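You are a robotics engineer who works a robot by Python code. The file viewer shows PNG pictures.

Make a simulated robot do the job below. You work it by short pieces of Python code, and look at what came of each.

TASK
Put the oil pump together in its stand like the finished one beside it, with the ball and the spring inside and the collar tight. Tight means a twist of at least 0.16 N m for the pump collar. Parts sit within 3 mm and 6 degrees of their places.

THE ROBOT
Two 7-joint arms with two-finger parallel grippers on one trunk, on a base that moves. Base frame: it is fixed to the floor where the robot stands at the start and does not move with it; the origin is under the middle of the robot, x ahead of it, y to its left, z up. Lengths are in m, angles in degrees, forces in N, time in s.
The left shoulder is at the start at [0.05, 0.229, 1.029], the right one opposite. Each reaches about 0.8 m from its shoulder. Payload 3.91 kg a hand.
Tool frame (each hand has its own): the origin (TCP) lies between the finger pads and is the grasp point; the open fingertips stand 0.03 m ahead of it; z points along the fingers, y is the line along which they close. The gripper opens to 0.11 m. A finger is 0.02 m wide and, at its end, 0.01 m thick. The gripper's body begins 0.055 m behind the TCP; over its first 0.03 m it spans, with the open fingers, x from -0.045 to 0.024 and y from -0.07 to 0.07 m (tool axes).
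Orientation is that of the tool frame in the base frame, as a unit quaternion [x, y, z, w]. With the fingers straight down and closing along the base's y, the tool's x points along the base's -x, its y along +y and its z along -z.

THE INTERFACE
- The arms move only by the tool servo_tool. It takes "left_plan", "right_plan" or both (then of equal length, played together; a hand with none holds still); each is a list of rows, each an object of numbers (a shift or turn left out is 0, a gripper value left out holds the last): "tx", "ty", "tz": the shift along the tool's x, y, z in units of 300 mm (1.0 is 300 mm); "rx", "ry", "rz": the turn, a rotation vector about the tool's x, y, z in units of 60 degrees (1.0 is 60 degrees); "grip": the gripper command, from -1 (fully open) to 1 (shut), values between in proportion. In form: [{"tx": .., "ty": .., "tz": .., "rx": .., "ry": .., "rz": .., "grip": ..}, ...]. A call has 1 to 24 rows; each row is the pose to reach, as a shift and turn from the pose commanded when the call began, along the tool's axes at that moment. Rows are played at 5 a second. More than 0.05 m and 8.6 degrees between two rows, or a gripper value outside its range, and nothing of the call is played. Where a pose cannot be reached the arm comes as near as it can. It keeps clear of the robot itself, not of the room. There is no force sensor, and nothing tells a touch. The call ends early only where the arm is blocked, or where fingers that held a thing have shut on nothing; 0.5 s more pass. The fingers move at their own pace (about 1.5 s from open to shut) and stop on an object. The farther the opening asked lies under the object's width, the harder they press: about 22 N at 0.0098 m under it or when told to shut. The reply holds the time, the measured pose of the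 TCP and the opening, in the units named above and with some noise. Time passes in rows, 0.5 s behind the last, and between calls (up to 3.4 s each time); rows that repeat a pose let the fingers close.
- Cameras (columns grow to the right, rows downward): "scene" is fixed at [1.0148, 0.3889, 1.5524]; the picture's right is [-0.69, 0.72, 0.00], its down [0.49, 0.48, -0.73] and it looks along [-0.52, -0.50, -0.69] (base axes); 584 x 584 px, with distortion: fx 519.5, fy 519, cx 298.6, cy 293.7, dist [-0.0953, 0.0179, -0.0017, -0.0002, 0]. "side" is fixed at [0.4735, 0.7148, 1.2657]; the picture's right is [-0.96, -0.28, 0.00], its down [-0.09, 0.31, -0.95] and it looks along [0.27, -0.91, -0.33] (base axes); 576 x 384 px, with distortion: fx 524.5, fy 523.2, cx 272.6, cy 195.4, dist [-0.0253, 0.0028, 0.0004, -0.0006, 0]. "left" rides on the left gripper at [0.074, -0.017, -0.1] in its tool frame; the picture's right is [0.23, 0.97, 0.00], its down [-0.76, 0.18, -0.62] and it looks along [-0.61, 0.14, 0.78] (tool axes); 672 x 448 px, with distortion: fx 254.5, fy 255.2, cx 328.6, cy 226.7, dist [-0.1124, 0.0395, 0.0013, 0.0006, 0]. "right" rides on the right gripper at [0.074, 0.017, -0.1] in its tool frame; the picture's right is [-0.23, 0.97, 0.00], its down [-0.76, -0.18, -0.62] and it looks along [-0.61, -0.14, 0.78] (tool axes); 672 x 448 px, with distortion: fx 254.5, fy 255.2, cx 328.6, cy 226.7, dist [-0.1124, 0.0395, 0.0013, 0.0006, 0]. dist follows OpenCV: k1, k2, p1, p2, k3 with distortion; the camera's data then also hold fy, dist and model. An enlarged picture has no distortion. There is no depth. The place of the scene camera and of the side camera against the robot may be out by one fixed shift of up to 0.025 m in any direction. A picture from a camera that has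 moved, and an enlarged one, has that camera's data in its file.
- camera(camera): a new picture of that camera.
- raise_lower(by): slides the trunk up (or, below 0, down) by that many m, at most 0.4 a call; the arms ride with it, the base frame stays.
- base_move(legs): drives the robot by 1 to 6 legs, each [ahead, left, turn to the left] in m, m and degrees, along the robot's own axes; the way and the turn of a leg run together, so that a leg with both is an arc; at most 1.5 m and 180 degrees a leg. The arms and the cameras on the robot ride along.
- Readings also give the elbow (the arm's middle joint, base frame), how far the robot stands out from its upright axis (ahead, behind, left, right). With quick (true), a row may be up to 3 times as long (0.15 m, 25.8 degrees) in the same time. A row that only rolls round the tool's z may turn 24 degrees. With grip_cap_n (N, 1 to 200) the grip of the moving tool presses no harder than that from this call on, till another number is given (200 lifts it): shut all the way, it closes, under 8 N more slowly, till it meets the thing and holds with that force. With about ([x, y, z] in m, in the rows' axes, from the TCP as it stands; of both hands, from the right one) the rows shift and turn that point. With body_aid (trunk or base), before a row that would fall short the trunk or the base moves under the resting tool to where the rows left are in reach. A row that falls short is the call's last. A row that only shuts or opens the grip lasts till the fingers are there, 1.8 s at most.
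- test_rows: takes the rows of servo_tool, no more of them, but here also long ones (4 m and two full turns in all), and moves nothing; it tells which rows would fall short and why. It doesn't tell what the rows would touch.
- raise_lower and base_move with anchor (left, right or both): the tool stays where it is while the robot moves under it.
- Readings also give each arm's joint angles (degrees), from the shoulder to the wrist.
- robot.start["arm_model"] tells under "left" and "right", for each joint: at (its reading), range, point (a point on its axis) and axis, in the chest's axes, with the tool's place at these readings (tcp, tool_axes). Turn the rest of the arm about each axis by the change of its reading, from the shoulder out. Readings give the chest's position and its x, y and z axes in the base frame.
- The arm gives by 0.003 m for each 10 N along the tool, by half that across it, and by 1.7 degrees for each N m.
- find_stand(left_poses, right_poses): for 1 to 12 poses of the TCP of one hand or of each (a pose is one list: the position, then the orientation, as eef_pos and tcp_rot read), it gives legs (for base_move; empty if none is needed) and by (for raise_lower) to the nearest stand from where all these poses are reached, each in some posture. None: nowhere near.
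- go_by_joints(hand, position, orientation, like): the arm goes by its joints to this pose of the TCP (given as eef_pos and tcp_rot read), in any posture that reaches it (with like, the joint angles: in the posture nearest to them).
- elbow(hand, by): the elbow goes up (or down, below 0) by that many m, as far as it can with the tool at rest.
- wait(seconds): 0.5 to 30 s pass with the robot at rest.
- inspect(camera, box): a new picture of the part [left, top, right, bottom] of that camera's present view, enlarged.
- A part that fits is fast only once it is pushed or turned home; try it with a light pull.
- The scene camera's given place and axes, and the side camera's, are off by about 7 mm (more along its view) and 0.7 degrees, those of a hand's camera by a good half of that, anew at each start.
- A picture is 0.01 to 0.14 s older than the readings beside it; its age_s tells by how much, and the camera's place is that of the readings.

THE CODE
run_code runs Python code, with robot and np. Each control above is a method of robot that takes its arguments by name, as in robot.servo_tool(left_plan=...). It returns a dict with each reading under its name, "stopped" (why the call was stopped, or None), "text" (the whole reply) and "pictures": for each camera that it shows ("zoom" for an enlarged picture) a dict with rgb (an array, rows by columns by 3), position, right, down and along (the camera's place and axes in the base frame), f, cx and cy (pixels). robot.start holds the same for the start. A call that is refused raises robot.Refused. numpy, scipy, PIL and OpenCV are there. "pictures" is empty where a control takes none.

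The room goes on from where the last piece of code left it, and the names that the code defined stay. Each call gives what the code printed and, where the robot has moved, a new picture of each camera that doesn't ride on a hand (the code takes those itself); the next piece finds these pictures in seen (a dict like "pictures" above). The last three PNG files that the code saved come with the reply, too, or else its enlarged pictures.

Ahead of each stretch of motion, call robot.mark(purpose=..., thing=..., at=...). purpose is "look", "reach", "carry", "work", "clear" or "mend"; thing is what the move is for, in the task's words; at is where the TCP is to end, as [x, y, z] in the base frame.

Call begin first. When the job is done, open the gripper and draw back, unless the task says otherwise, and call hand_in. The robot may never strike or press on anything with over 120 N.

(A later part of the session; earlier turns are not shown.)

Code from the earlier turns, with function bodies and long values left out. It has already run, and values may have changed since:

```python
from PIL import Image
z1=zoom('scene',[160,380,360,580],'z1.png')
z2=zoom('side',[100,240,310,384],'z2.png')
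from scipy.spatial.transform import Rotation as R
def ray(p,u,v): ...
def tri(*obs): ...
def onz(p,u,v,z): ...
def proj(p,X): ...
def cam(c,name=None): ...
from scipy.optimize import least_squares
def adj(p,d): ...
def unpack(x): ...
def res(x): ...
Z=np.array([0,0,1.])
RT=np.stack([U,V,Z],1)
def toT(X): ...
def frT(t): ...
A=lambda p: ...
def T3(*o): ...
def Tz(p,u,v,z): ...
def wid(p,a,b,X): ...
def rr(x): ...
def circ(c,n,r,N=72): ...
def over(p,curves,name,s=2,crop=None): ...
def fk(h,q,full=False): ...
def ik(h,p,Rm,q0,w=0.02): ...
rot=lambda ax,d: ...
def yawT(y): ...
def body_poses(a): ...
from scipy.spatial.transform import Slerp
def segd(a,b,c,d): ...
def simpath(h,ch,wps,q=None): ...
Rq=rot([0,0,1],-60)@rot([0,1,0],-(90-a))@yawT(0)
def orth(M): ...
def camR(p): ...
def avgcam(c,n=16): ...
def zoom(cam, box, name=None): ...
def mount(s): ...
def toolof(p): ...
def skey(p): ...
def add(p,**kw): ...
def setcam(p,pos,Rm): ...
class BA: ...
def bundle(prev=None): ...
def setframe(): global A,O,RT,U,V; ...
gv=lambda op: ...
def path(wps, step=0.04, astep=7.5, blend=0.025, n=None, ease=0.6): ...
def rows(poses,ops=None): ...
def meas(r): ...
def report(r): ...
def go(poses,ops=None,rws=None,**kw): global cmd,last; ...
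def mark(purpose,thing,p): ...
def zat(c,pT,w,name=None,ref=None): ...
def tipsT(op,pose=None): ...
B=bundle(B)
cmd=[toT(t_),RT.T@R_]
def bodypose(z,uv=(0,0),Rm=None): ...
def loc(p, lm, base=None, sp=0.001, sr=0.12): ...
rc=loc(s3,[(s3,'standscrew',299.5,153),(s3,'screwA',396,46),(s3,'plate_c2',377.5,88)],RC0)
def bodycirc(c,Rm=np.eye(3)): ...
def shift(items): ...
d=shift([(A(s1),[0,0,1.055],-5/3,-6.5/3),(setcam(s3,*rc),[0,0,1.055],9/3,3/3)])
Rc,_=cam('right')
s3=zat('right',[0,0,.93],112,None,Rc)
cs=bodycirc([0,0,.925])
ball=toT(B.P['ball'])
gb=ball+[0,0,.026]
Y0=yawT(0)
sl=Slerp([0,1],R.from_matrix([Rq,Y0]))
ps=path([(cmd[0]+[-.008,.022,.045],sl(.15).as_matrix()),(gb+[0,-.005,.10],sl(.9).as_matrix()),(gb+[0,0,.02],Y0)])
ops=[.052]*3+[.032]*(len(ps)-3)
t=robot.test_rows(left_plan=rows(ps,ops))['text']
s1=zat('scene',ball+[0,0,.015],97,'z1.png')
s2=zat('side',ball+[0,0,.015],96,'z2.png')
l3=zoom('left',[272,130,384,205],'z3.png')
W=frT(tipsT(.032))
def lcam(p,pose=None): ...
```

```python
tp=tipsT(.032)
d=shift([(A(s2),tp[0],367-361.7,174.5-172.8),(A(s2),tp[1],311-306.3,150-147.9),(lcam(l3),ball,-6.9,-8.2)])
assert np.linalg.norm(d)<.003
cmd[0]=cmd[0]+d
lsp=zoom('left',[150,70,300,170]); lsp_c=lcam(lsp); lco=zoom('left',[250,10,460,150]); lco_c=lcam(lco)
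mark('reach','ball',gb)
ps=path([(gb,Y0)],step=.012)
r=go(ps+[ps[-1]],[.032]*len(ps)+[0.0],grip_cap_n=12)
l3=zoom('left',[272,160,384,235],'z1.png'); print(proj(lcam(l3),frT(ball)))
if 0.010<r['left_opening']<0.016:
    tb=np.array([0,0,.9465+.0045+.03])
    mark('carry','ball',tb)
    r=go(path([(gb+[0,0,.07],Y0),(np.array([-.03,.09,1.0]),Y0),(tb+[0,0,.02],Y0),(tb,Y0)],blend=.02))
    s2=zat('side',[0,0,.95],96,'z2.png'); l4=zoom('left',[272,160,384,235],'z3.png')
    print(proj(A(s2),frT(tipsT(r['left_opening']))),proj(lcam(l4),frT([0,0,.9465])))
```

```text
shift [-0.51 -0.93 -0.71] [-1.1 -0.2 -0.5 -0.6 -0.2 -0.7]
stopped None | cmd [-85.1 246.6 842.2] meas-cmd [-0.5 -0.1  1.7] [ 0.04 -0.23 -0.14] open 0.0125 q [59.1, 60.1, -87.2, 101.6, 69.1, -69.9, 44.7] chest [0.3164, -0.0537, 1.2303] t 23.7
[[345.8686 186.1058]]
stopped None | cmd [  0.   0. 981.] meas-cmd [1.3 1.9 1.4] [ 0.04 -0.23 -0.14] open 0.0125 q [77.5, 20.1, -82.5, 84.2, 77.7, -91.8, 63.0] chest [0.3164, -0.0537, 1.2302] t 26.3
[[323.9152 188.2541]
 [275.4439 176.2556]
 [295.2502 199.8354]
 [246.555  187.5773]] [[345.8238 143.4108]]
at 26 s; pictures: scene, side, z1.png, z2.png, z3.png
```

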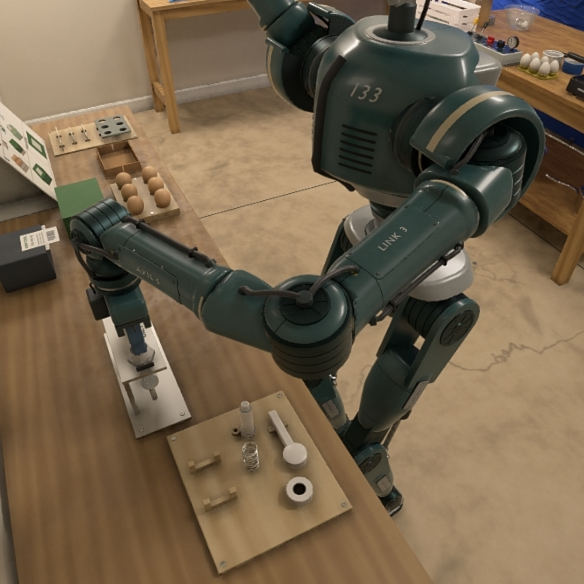

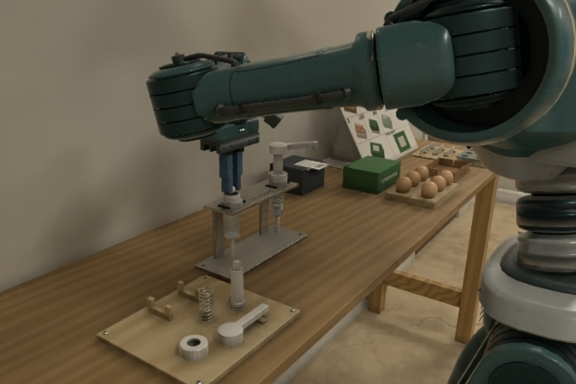

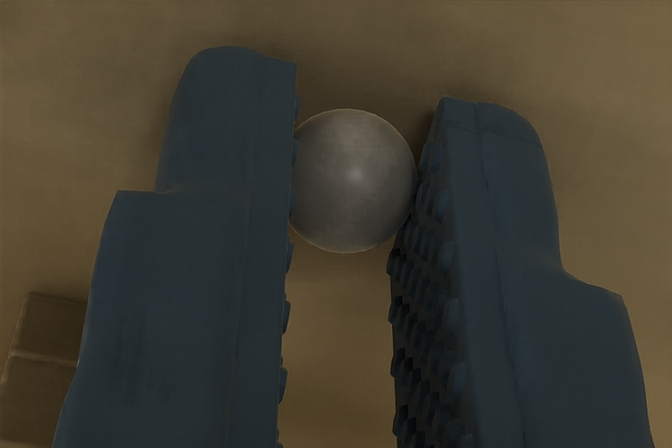

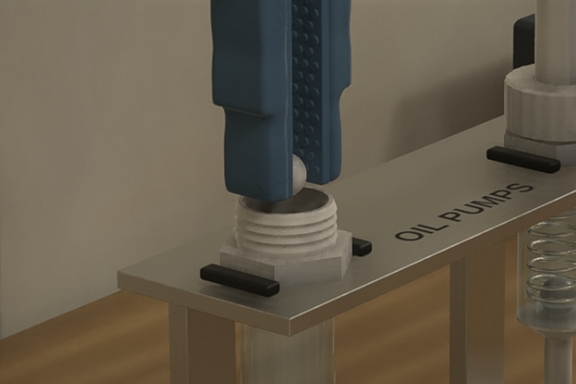

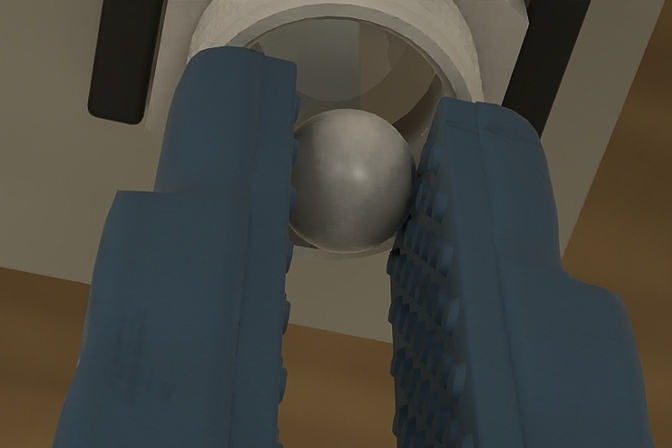

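```python
mark('clear','ball',cmd[0])
r=go([tuple(cmd)],.038)
s2=zat('side',[0,0,.905],130,'z1.png'); l4=zoom('left',[262,135,396,225]); s4=zat('side',[0,0,.95],96); s1=zat('scene',[0,0,.95],97)
cs=[circ(frT([0,0,.9465]),Z,.0134),circ(frT([0,0,.9465]),Z,.0146),bodycirc([0,0,.925])[3],frT(tipsT(.038))]
over(lcam(l4),cs,'o1.png',2); over(A(s4),cs,'o2.png',3,(160,100,420,310))
```

```text
stopped None | cmd [  0.   0. 981.] meas-cmd [1.3 2.1 1.3] [-0.21 -0.15 -0.25] open 0.0377 q [77.3, 20.3, -82.3, 84.2, 78.0, -91.6, 62.7] chest [0.3164, -0.0537, 1.2301] t 27.1
at 27 s; pictures: scene, side, z1.png, o1.png, o2.png
```

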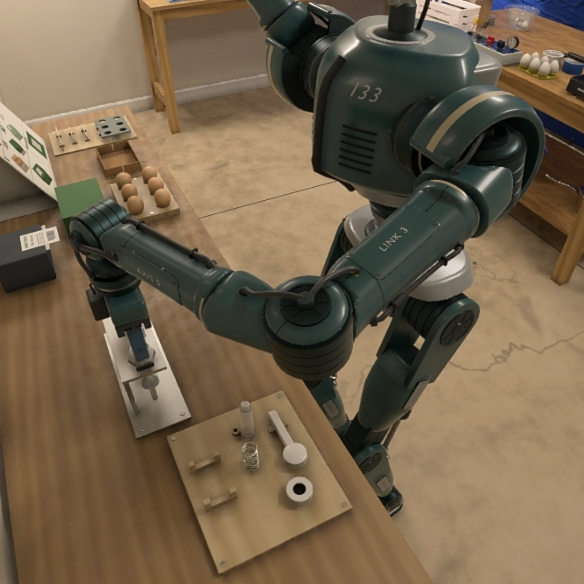

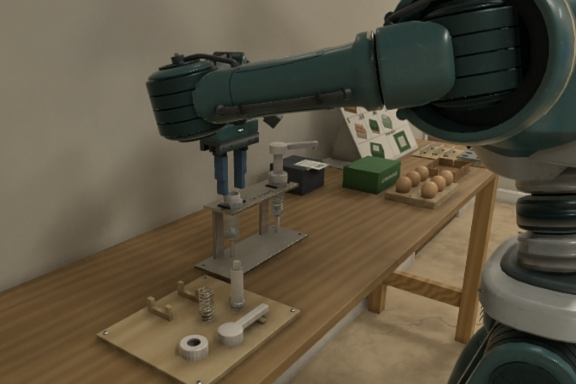

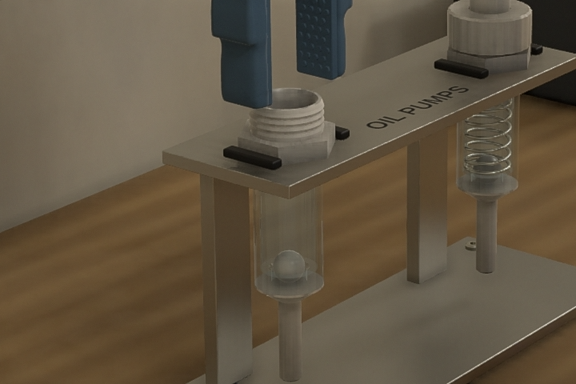

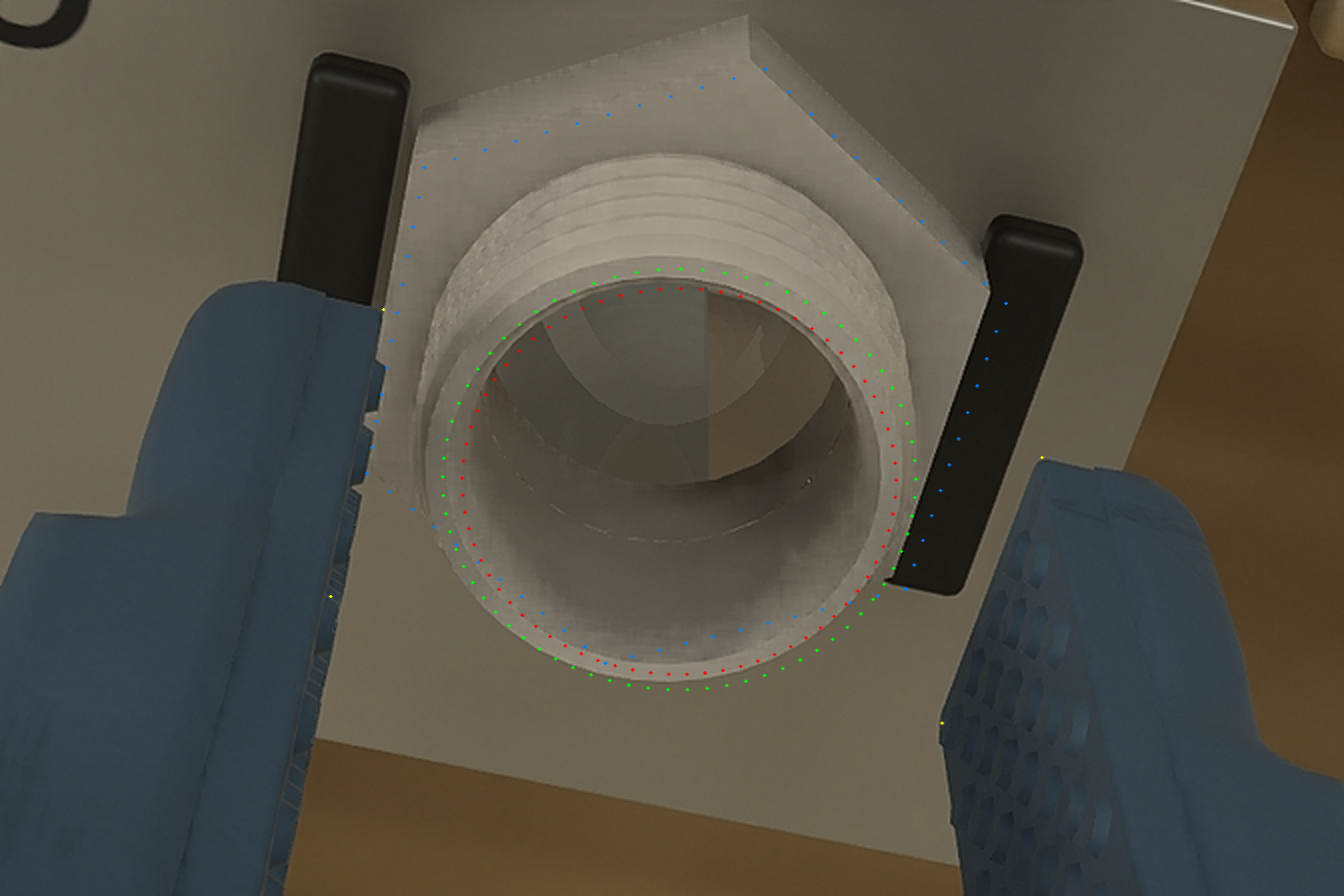

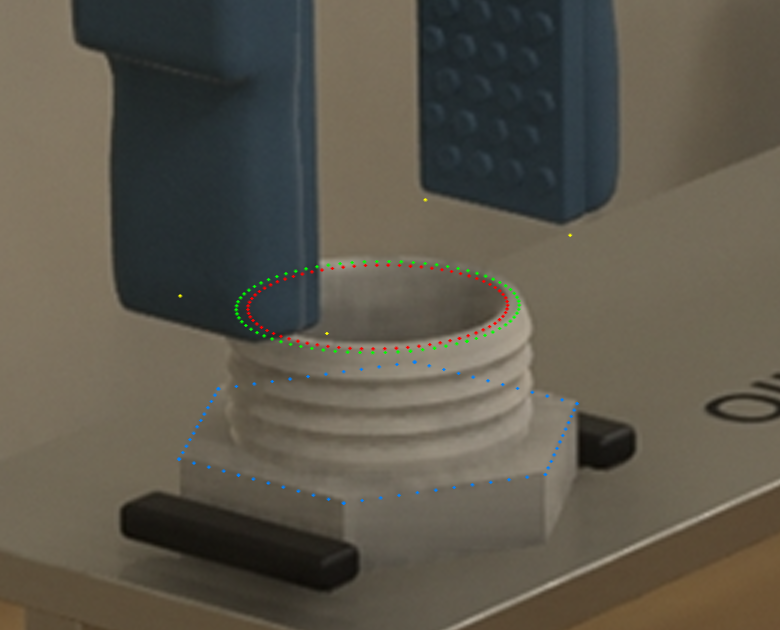

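```python
tp=tipsT(.038)
dh=shift([(A(s4),tp[0],-5/3,-11/3),(A(s4),tp[1],-5/3,-10/3),(lcam(l4),[0,0,.9328],15/2,9/2)])
sp=T3((z1,267,192),(z2,291,132))[0]/1000; pi_=toT(B.P['piston_top']); print(sp,pi_)
a1=zat('side',[-.108,.157,.85],110); a2=zat('scene',[-.108,.157,.85],97); a3=zat('right',[-.108,.157,.85],112,None,Rc)
cs=[circ(frT([sp[0],sp[1],z]),Z,.0107,40) for z in (.810,.8605)]+[circ(frT([pi_[0],pi_[1],z]),Z,r,40) for z,r in [(.8105,.012),(.8215,.012),(.881,.0095),(.8916,.0058)]]
over(A(a1),cs,'o1.png',3,(140,20,440,360)); over(A(a2),cs,'o2.png',2,(160,20,440,560)); over(lsp_c,cs,'o3.png',2)
```

```text
shift [-0.25  0.96  1.41] [0.3 0.3 0.3 0.  0.1 0.3]
[-0.0999  0.1845  0.8609] [-0.1172  0.13    0.8926]
at 27 s; pictures: o1.png, o2.png, o3.png
```

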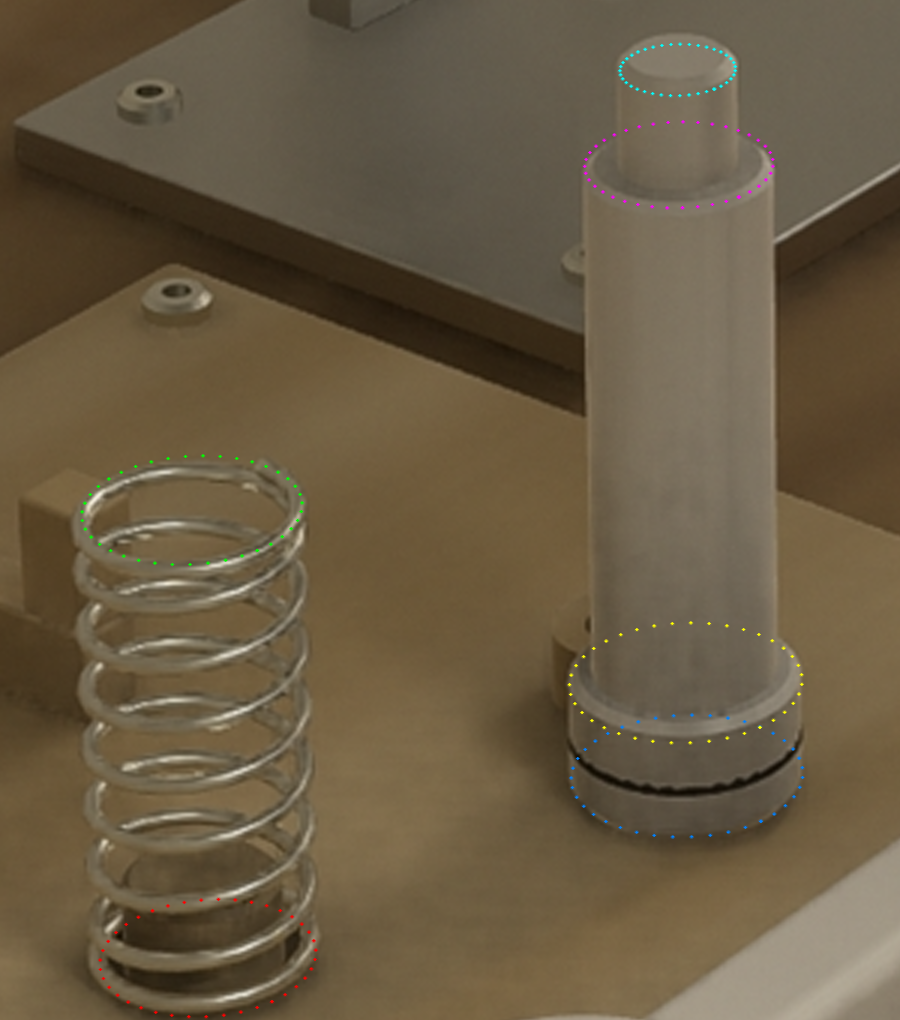

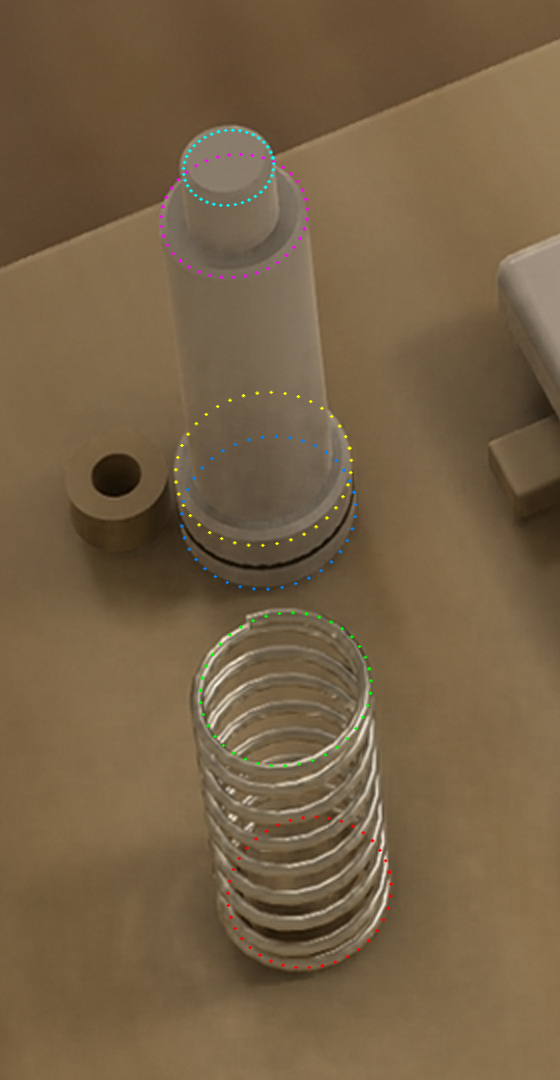

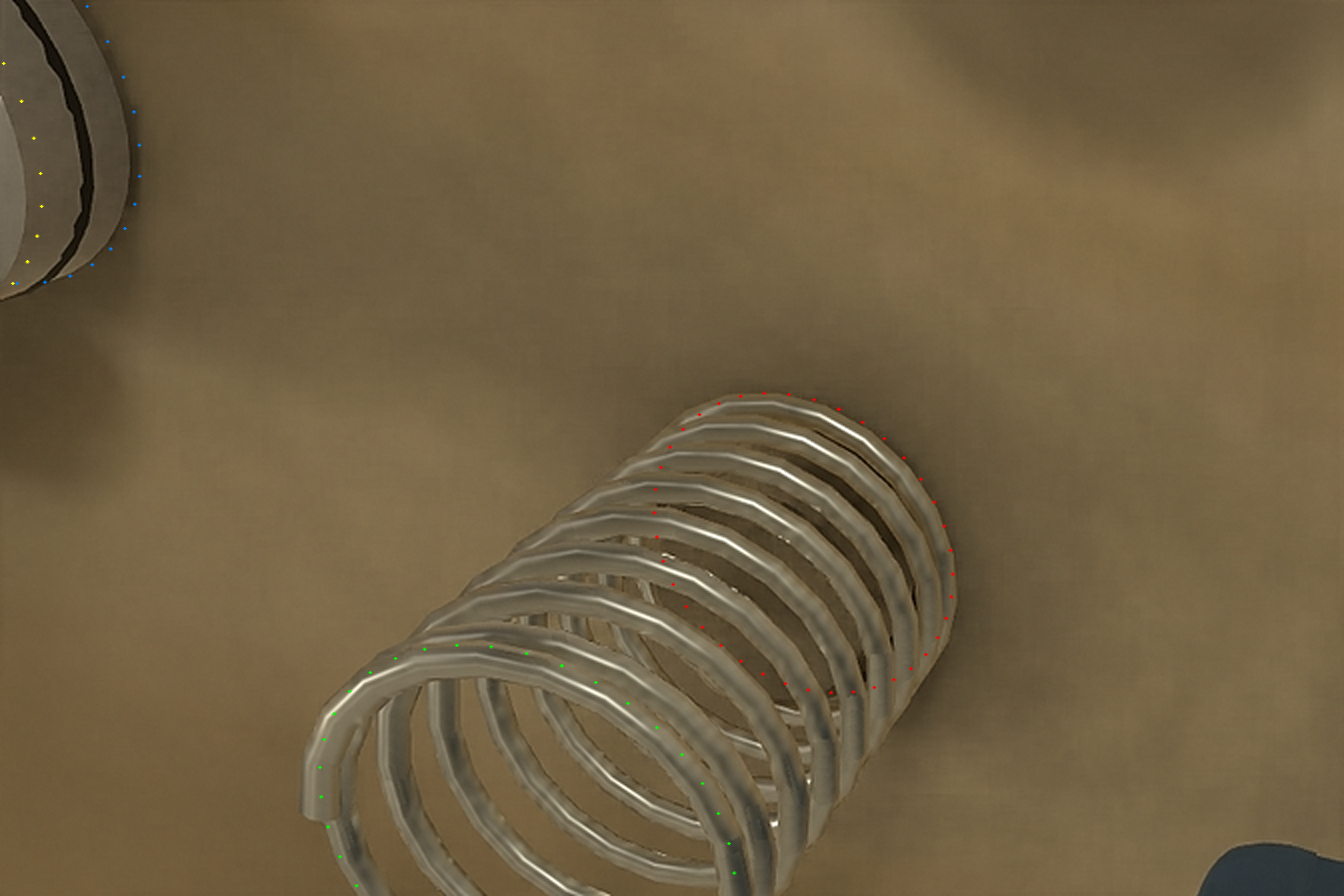

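```python
cur_off=np.zeros(3)
def rebase(v):
    global cur_off
    o=dh*(1-v/.2466); cmd[0]=cmd[0]+o-cur_off; cur_off=o
gs=np.array([-.0995,.1846,.8775]); rebase(gs[1])
mark('reach','spring',gs)
ps=path([(np.array([-.03,.06,.995]),Y0),(gs+[0,0,.075],Y0),(gs,Y0)],step=.035,blend=.02)
r=go(ps+[ps[-1]],[.038]*len(ps)+[0.0],grip_cap_n=10)
s2=zat('side',gs-[0,0,.035],96,'z1.png')
if 0.018<r['left_opening']<0.025:
    ts=np.array([0,0,.947+.005+.068]); rebase(0)
    mark('carry','spring',[0,0,.979])
    r=go(path([(gs+[0,0,.10],Y0),(np.array([-.05,.09,1.03]),Y0),(ts+[0,0,.012],Y0),(ts,Y0)],step=.035,blend=.02))
    s4=zat('side',[0,0,.965],96); l4=zoom('left',[262,110,396,215]); s1=zat('scene',[0,0,.95],97)
    cs=[circ(frT([0,0,.947]),Z,.0134),circ(frT([0,0,.953]),Z,.0107),circ(frT([0,0,1.003]),Z,.0107)]
    over(lcam(l4),cs,'o1.png',2); over(A(s4),cs,'o2.png',3,(160,20,420,330))
```

```text
stopped None | cmd [-99.5 184.6 877.5] meas-cmd [ 1.2  2.4 -0.6] [-0.23 -0.04 -0.25] open 0.0229 q [62.8, 56.0, -87.3, 110.0, 68.7, -76.5, 55.9] chest [0.3164, -0.0537, 1.2305] t 31.0
stopped None | cmd [   0.    0. 1020.] meas-cmd [ 1.7 -0.5 -0.6] [-0.21 -0.15 -0.25] open 0.0228 q [81.4, 20.2, -81.4, 84.7, 81.5, -94.5, 63.3] chest [0.3176, -0.0543, 1.2281] t 33.8
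at 34 s; pictures: scene, side, z1.png, o1.png, o2.png
```

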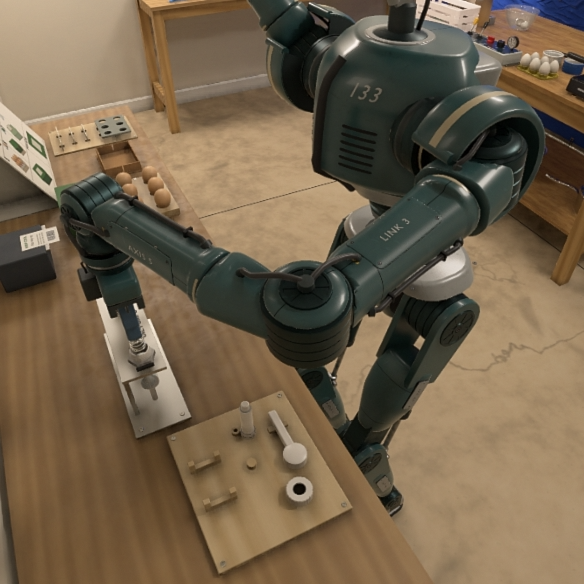

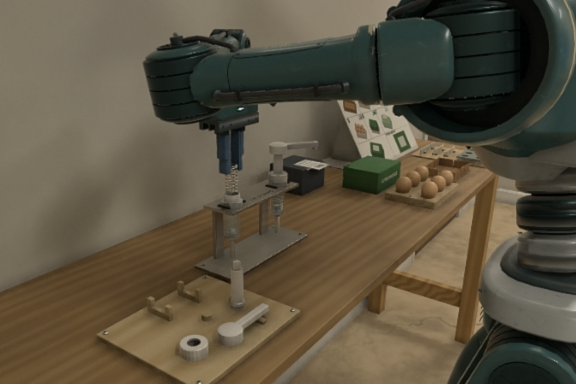

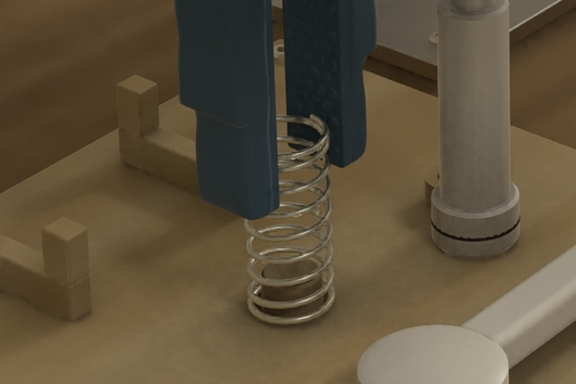

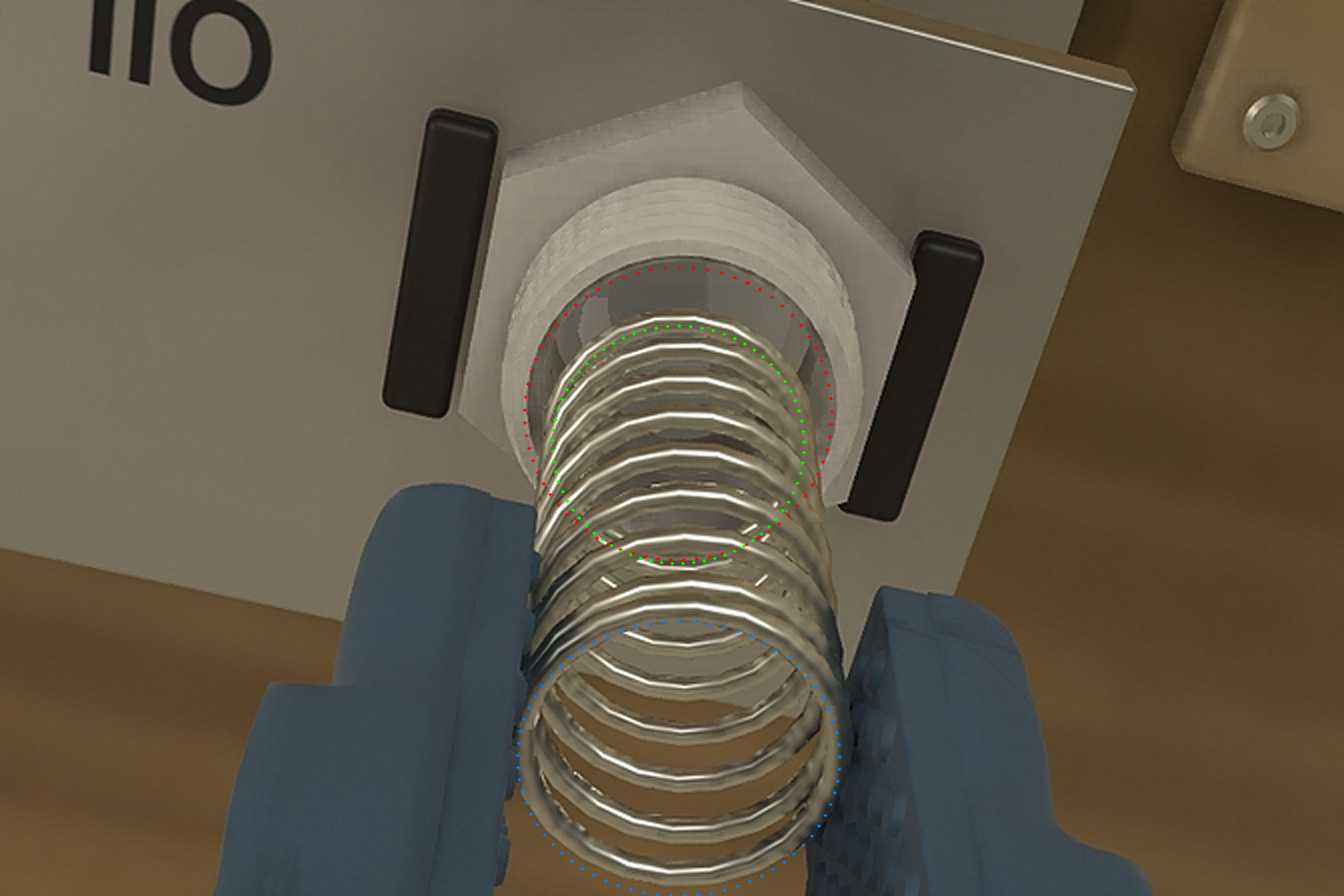

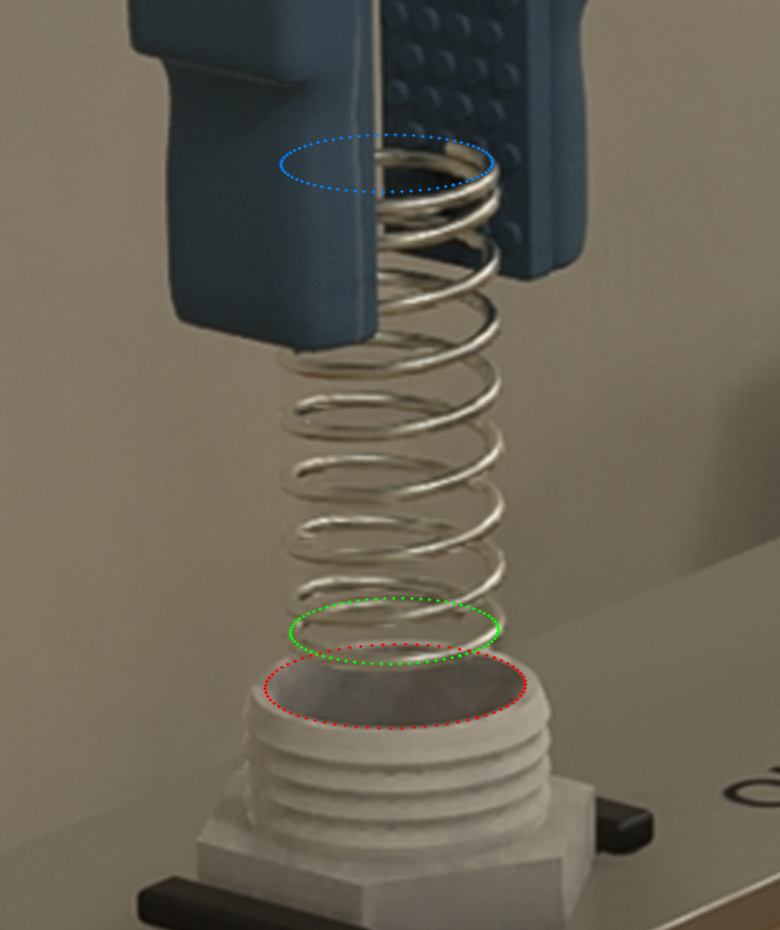

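```python
mark('carry','spring',[0,0,.979])
ps=path([(np.array([0,0,.979]),Y0)],step=.01)
r=go(ps)
s5=zat('side',[0,0,.94],110,'z2.png')
if not r['stopped']:
    mark('clear','spring',cmd[0]); r=go([tuple(cmd)],.036)
s2=zat('side',[0,0,.905],130,'z1.png'); l4=zoom('left',[262,135,396,225]); s4=zat('side',[0,0,.95],96)
cs=[circ(frT([0,0,.947]),Z,.0134),circ(frT([0,0,.947]),Z,.0146),bodycirc([0,0,.925])[3],frT(tipsT(.036))]
over(lcam(l4),cs,'o1.png',2); over(A(s4),cs,'o2.png',3,(160,100,420,310))
```

```text
stopped None | cmd [  0.   0. 979.] meas-cmd [ 1.   0.7 -1. ] [-0.23 -0.04 -0.25] open 0.0228 q [77.4, 20.0, -83.2, 83.6, 78.1, -90.8, 62.5] chest [0.3176, -0.0544, 1.2281] t 35.1
stopped None | cmd [  0.   0. 979.] meas-cmd [ 1.   0.7 -1.1] [-0.23 -0.04 -0.25] open 0.0365 q [77.4, 20.0, -83.2, 83.6, 78.1, -90.7, 62.5] chest [0.3176, -0.0544, 1.2281] t 35.6
at 36 s; pictures: scene, side, z1.png, o1.png, o2.png
```

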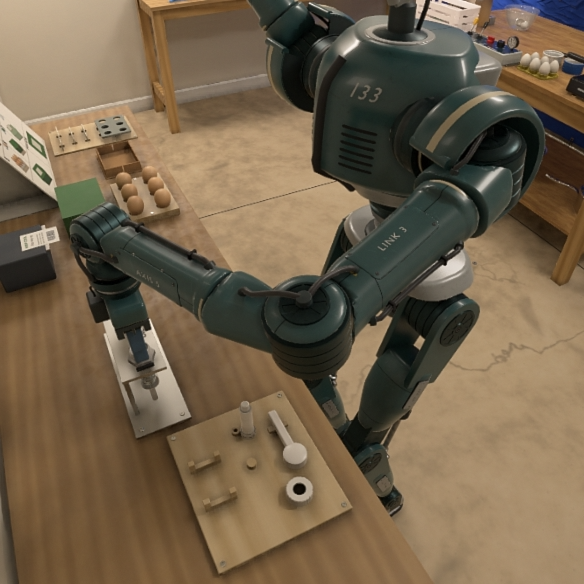

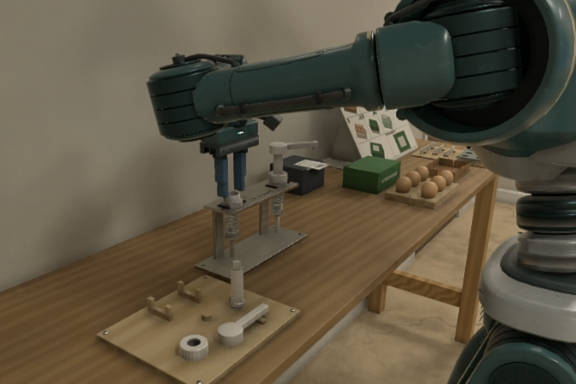

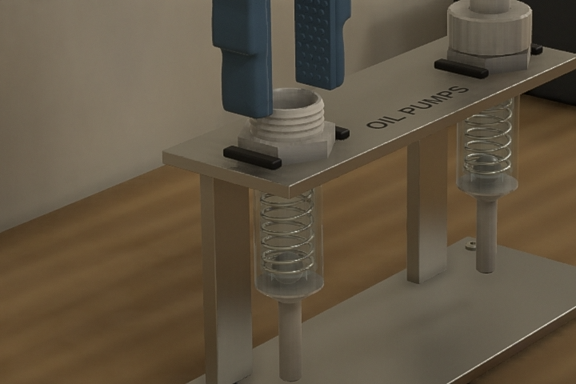

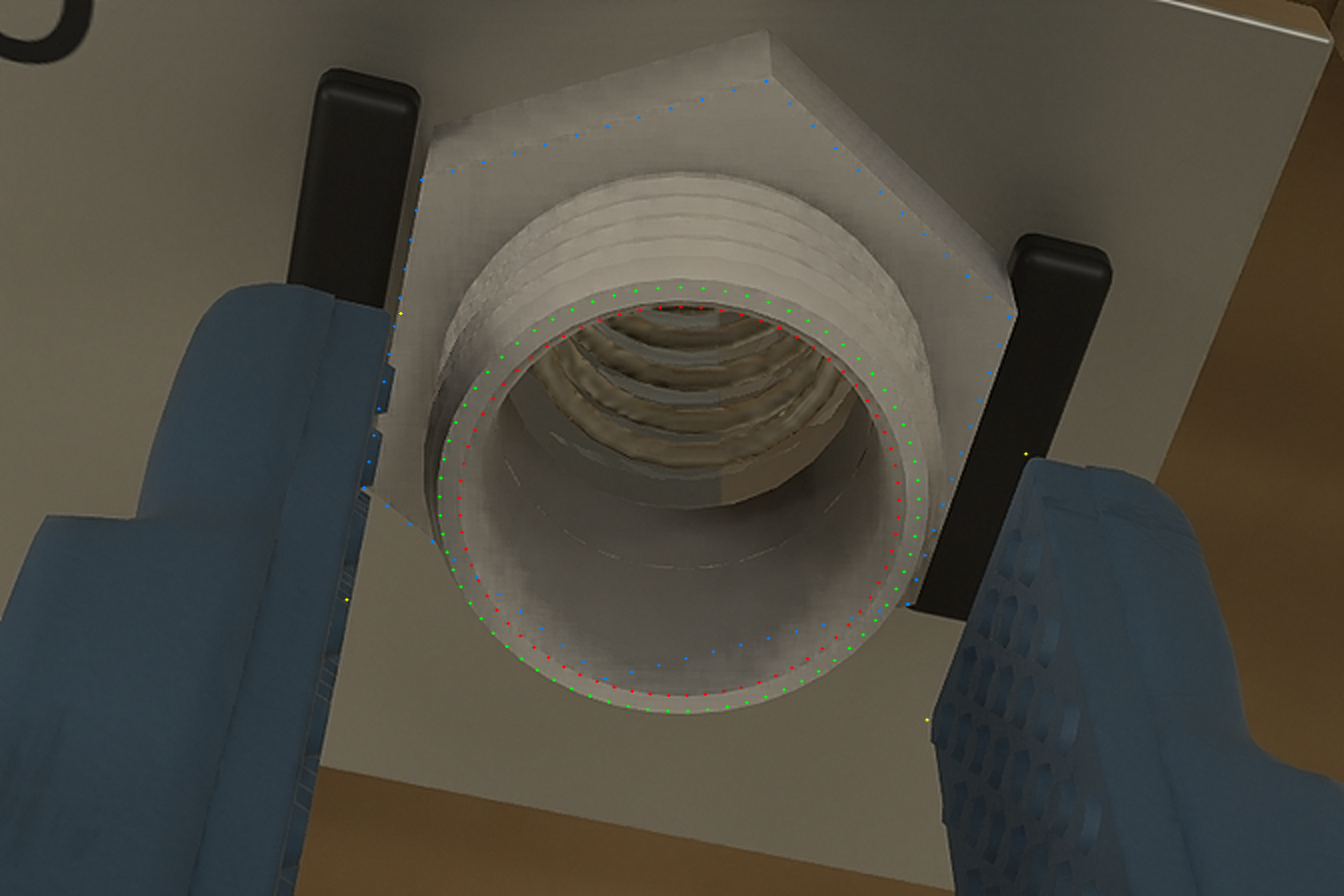

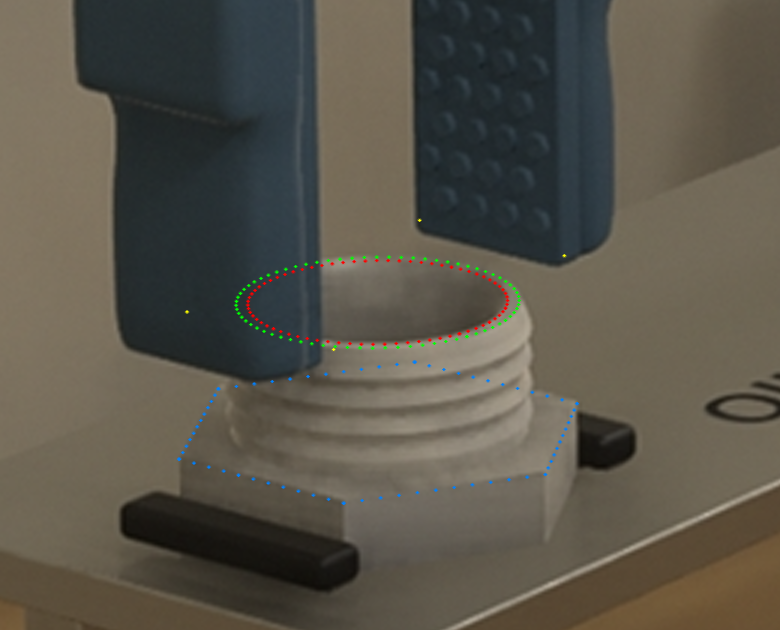

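```python
tp=tipsT(.037)
e0=proj(A(s4),frT(tp[:2])); 
d=shift([(A(s4),tp[0],160+559/3-.33-e0[0,0],100+268/3-.33-e0[0,1]),(A(s4),tp[1],160+415/3-.33-e0[1,0],100+232/3-.33-e0[1,1]),(lcam(l4),[0,0,.947],-1.5/2,3/2)])
assert np.linalg.norm(d)<.003
cmd[0]=cmd[0]+d
gp=np.array([-.1171,.130,.888]); rebase(gp[1])
mark('reach','piston',gp)
ps=path([(np.array([-.015,.017,.998]),Y0),(gp+[0,0,.075],Y0),(gp,Y0)],step=.03,blend=.02)
r=go(ps+[ps[-1]],[.036]*len(ps)+[0.0],grip_cap_n=14)
s2=zat('side',gp-[0,0,.035],110,'z1.png')
if 0.015<r['left_opening']<0.021:
    ts=np.array([0,0,.947+.005+.0785]); rebase(0)
    mark('carry','piston',[0,0,1.002])
    r=go(path([(gp+[0,0,.11],Y0),(np.array([-.07,.075,1.045]),Y0),(ts+[0,0,.014],Y0),(ts,Y0)],step=.035,blend=.02))
    s4=zat('side',[0,0,.965],96); l4=zoom('left',[272,110,384,185]); s1=zat('scene',[0,0,.95],97)
    cs=[circ(frT([0,0,.947]),Z,.0134),circ(frT([0,0,.953]),Z,.012),circ(frT([0,0,.964]),Z,.012)]
    over(lcam(l4),cs,'o1.png',2); over(A(s4),cs,'o2.png',3,(160,20,420,330)); over(A(s1),cs,'o3.png',4,(190,170,390,390))
```

```text
shift [ 1.07  0.16 -1.62] [-0.3 -0.3 -0.5 -0.2 -0.1 -0.3]
stopped None | cmd [-117.1  130.   888. ] meas-cmd [-0.6  1.   2.4] [-0.21 -0.15  0.09] open 0.0182 q [65.0, 49.7, -89.4, 114.8, 67.3, -80.0, 67.1] chest [0.3176, -0.0544, 1.2283] t 39.3
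stopped None | cmd [   0.     0.  1030.5] meas-cmd [-0.3 -0.4  1.3] [-0.21 -0.15  0.09] open 0.0181 q [82.5, 20.2, -80.9, 85.0, 82.4, -95.6, 63.9] chest [0.3176, -0.0543, 1.2278] t 41.9
at 42 s; pictures: scene, side, o1.png, o2.png, o3.png
```

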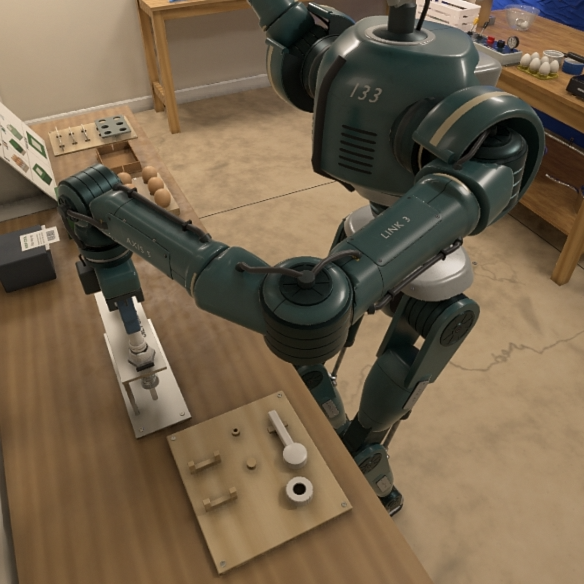

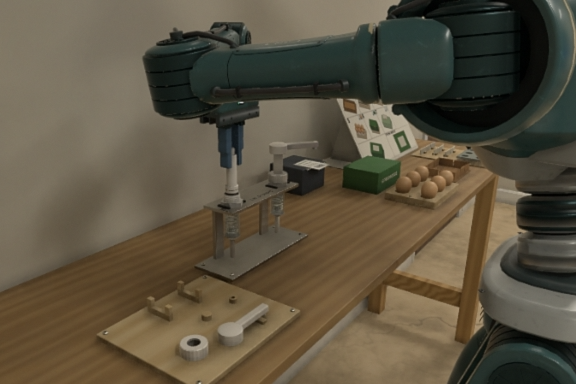

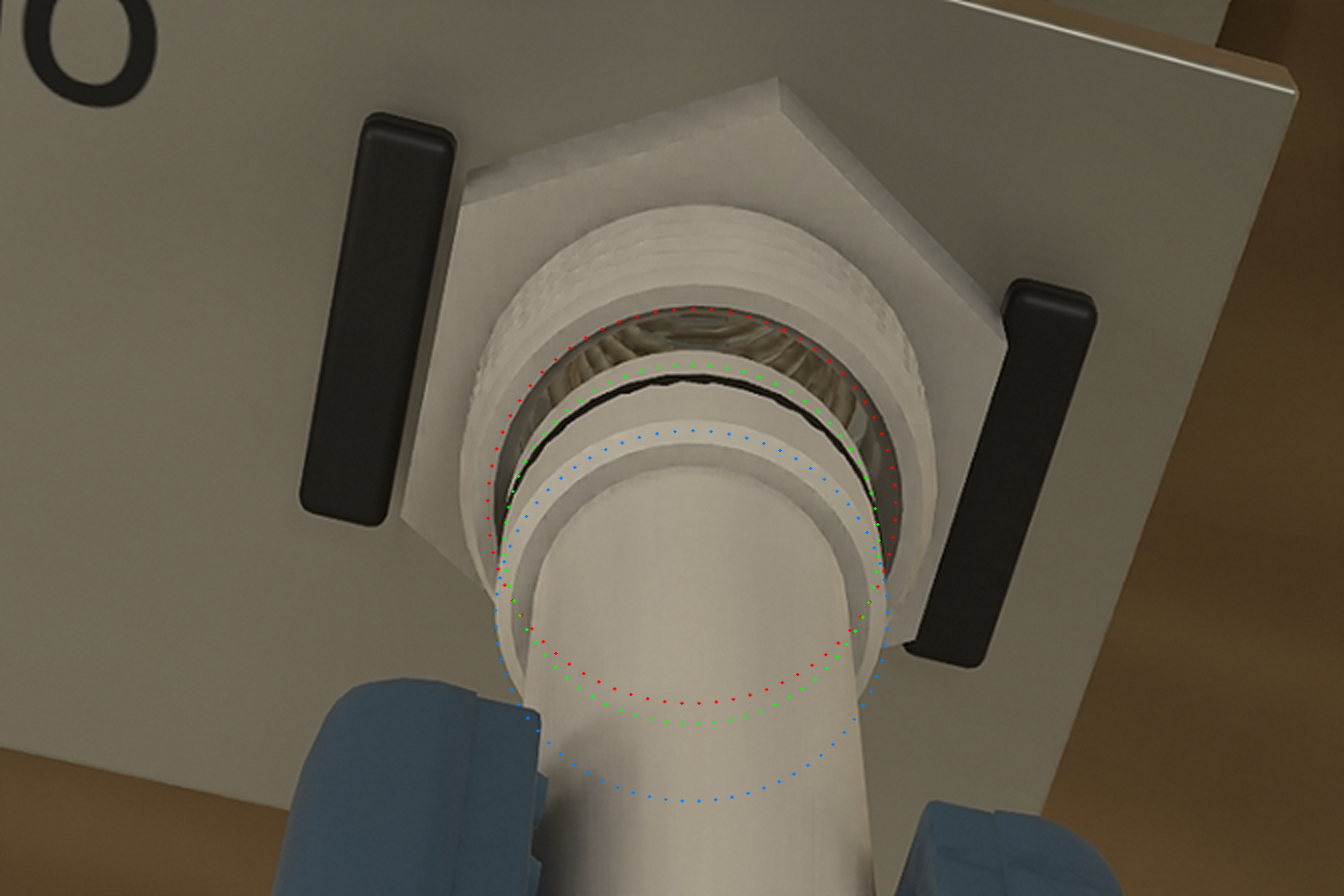

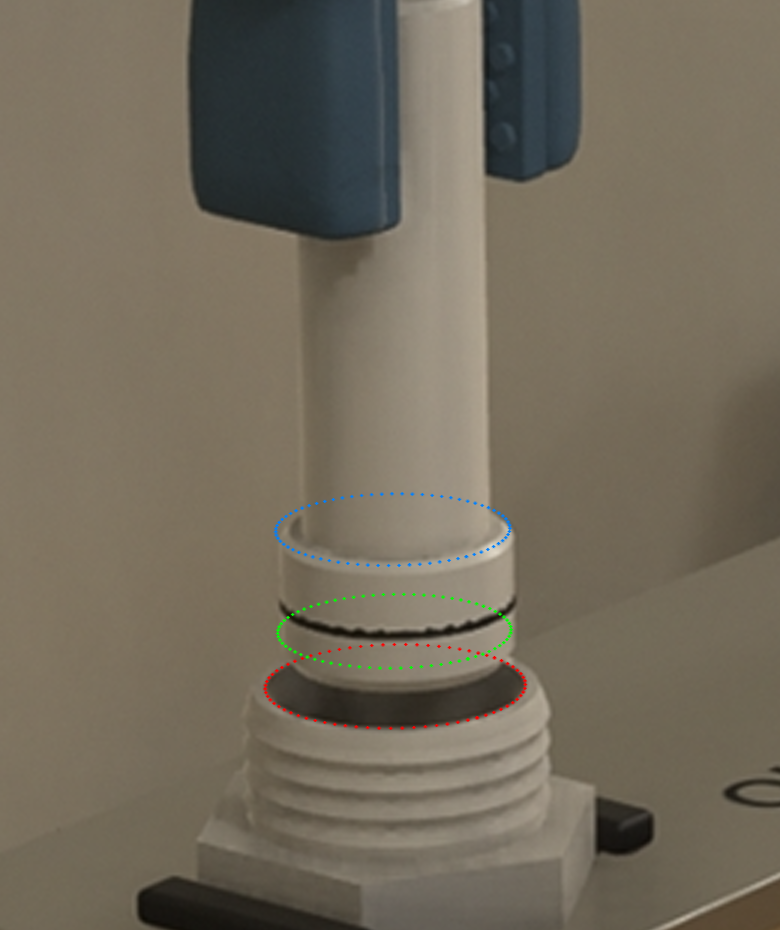

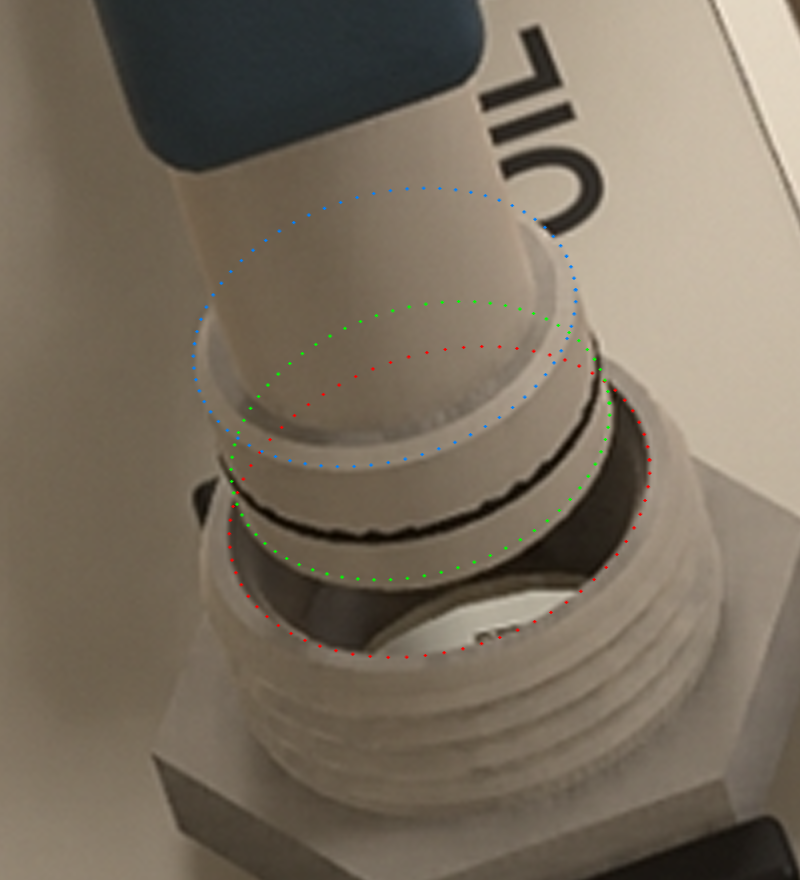

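```python
cmd[0]=cmd[0]+[-.0002,-.0002,-.0004]
mark('carry','piston',[0,0,1.0015])
ps=path([(np.array([0,0,1.026]),Y0),(np.array([0,0,1.0015]),Y0)],step=.007,blend=0)
r=go(ps)
s5=zat('side',[0,-.04,.955],200,'z2.png')
if not r['stopped']:
    mark('clear','piston',cmd[0]); r=go([tuple(cmd)],.05)
s2=zat('side',[0,-.04,.955],200,'z1.png'); l4=zoom('left',[240,115,420,260],'z3.png')
```

```text
stopped None | cmd [   0.     0.  1001.5] meas-cmd [-1.1 -1.8  1.2] [-0.21 -0.15  0.09] open 0.0181 q [80.4, 20.4, -83.1, 84.8, 80.7, -92.4, 63.7] chest [0.3175, -0.0543, 1.2285] t 43.3
stopped None | cmd [   0.     0.  1001.5] meas-cmd [-1.2 -2.   1.1] [-0.21 -0.15  0.09] open 0.0504 q [80.4, 20.4, -83.1, 84.8, 80.7, -92.4, 63.7] chest [0.3176, -0.0544, 1.2285] t 44.0
at 44 s; pictures: scene, side, z2.png, z1.png, z3.png
```

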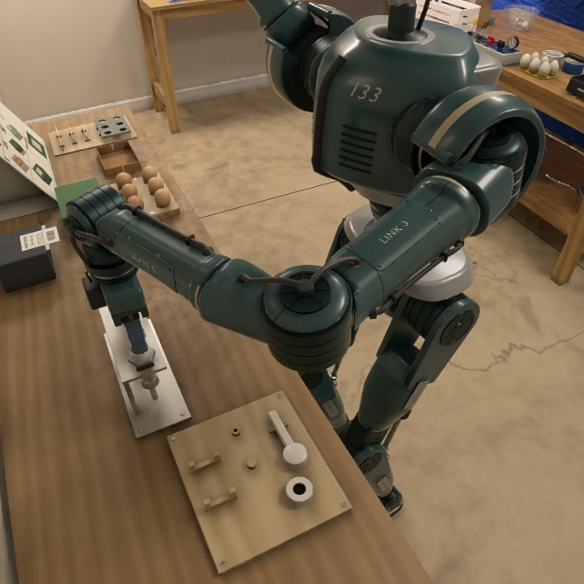

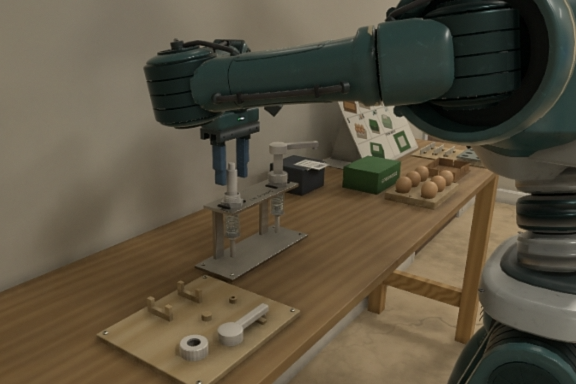

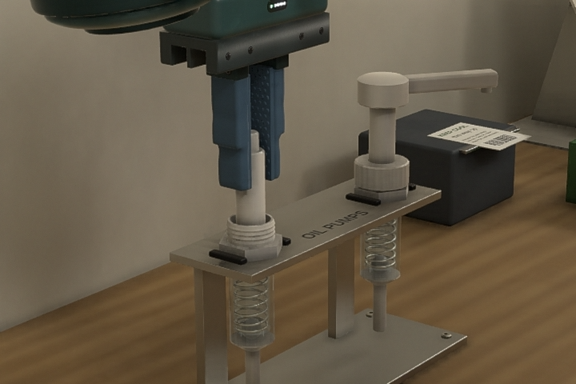

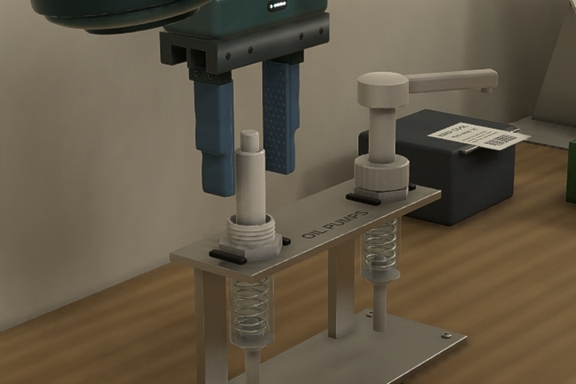

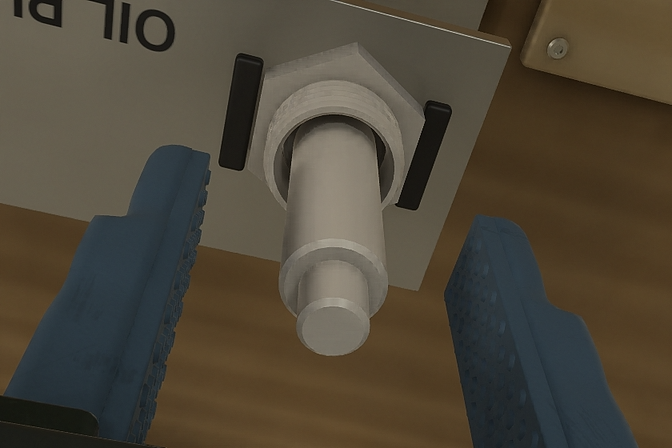

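```python
s4=zat('side',[0,0,.975],96); Rc,_=cam('right'); Rc['cam']='right'; s3=zat('right',[0,0,.96],112,None,Rc)
cs=[circ(frT([0,0,.947]),Z,.0134),circ(frT([0,0,.9945]),Z,.0095),circ(frT([0,0,1.0061]),Z,.005),bodycirc([0,0,.925])[3],frT(tipsT(.0505))]
over(A(s4),cs,'o1.png',3,(160,20,420,384)); over(lcam(l4),cs,'o2.png',3,(180,20,520,380))
co=toT(B.P['collar_top']); hd=T3((z1,393,205),(z2,356,237))[0]/1000; print(co,hd)
a2=zat('scene',[-.155,.22,.82],97); a1=zat('side',[-.155,.22,.82],96)
cs=[circ(frT(co),Z,.0099),circ(frT(co),Z,.0195),circ(frT([co[0],co[1],.8095]),Z,.0198),circ(frT(hd),Z,.0183),circ(frT([hd[0],hd[1],.8095]),Z,.0183)]
over(A(a2),cs,'t1.png',2); over(A(a1),cs,'t2.png',2)
import os
def stack(names,out,ax=0):
    ims=[np.array(Image.open(n)) for n in names]; m=max(i.shape[1-ax] for i in ims)
    ims=[np.pad(i,[(0,0 if ax==0 else m-i.shape[0]),(0,m-i.shape[1] if ax==0 else 0),(0,0)]) for i in ims]
    for n in names: os.remove(n)
    Image.fromarray(np.concatenate(ims,ax)).save(out)
stack(['t1.png','t2.png'],'o3.png')
```

```text
[-0.1436  0.2598  0.8262] [-0.1647  0.2041  0.8262]
at 44 s; pictures: o1.png, o2.png, o3.png
```

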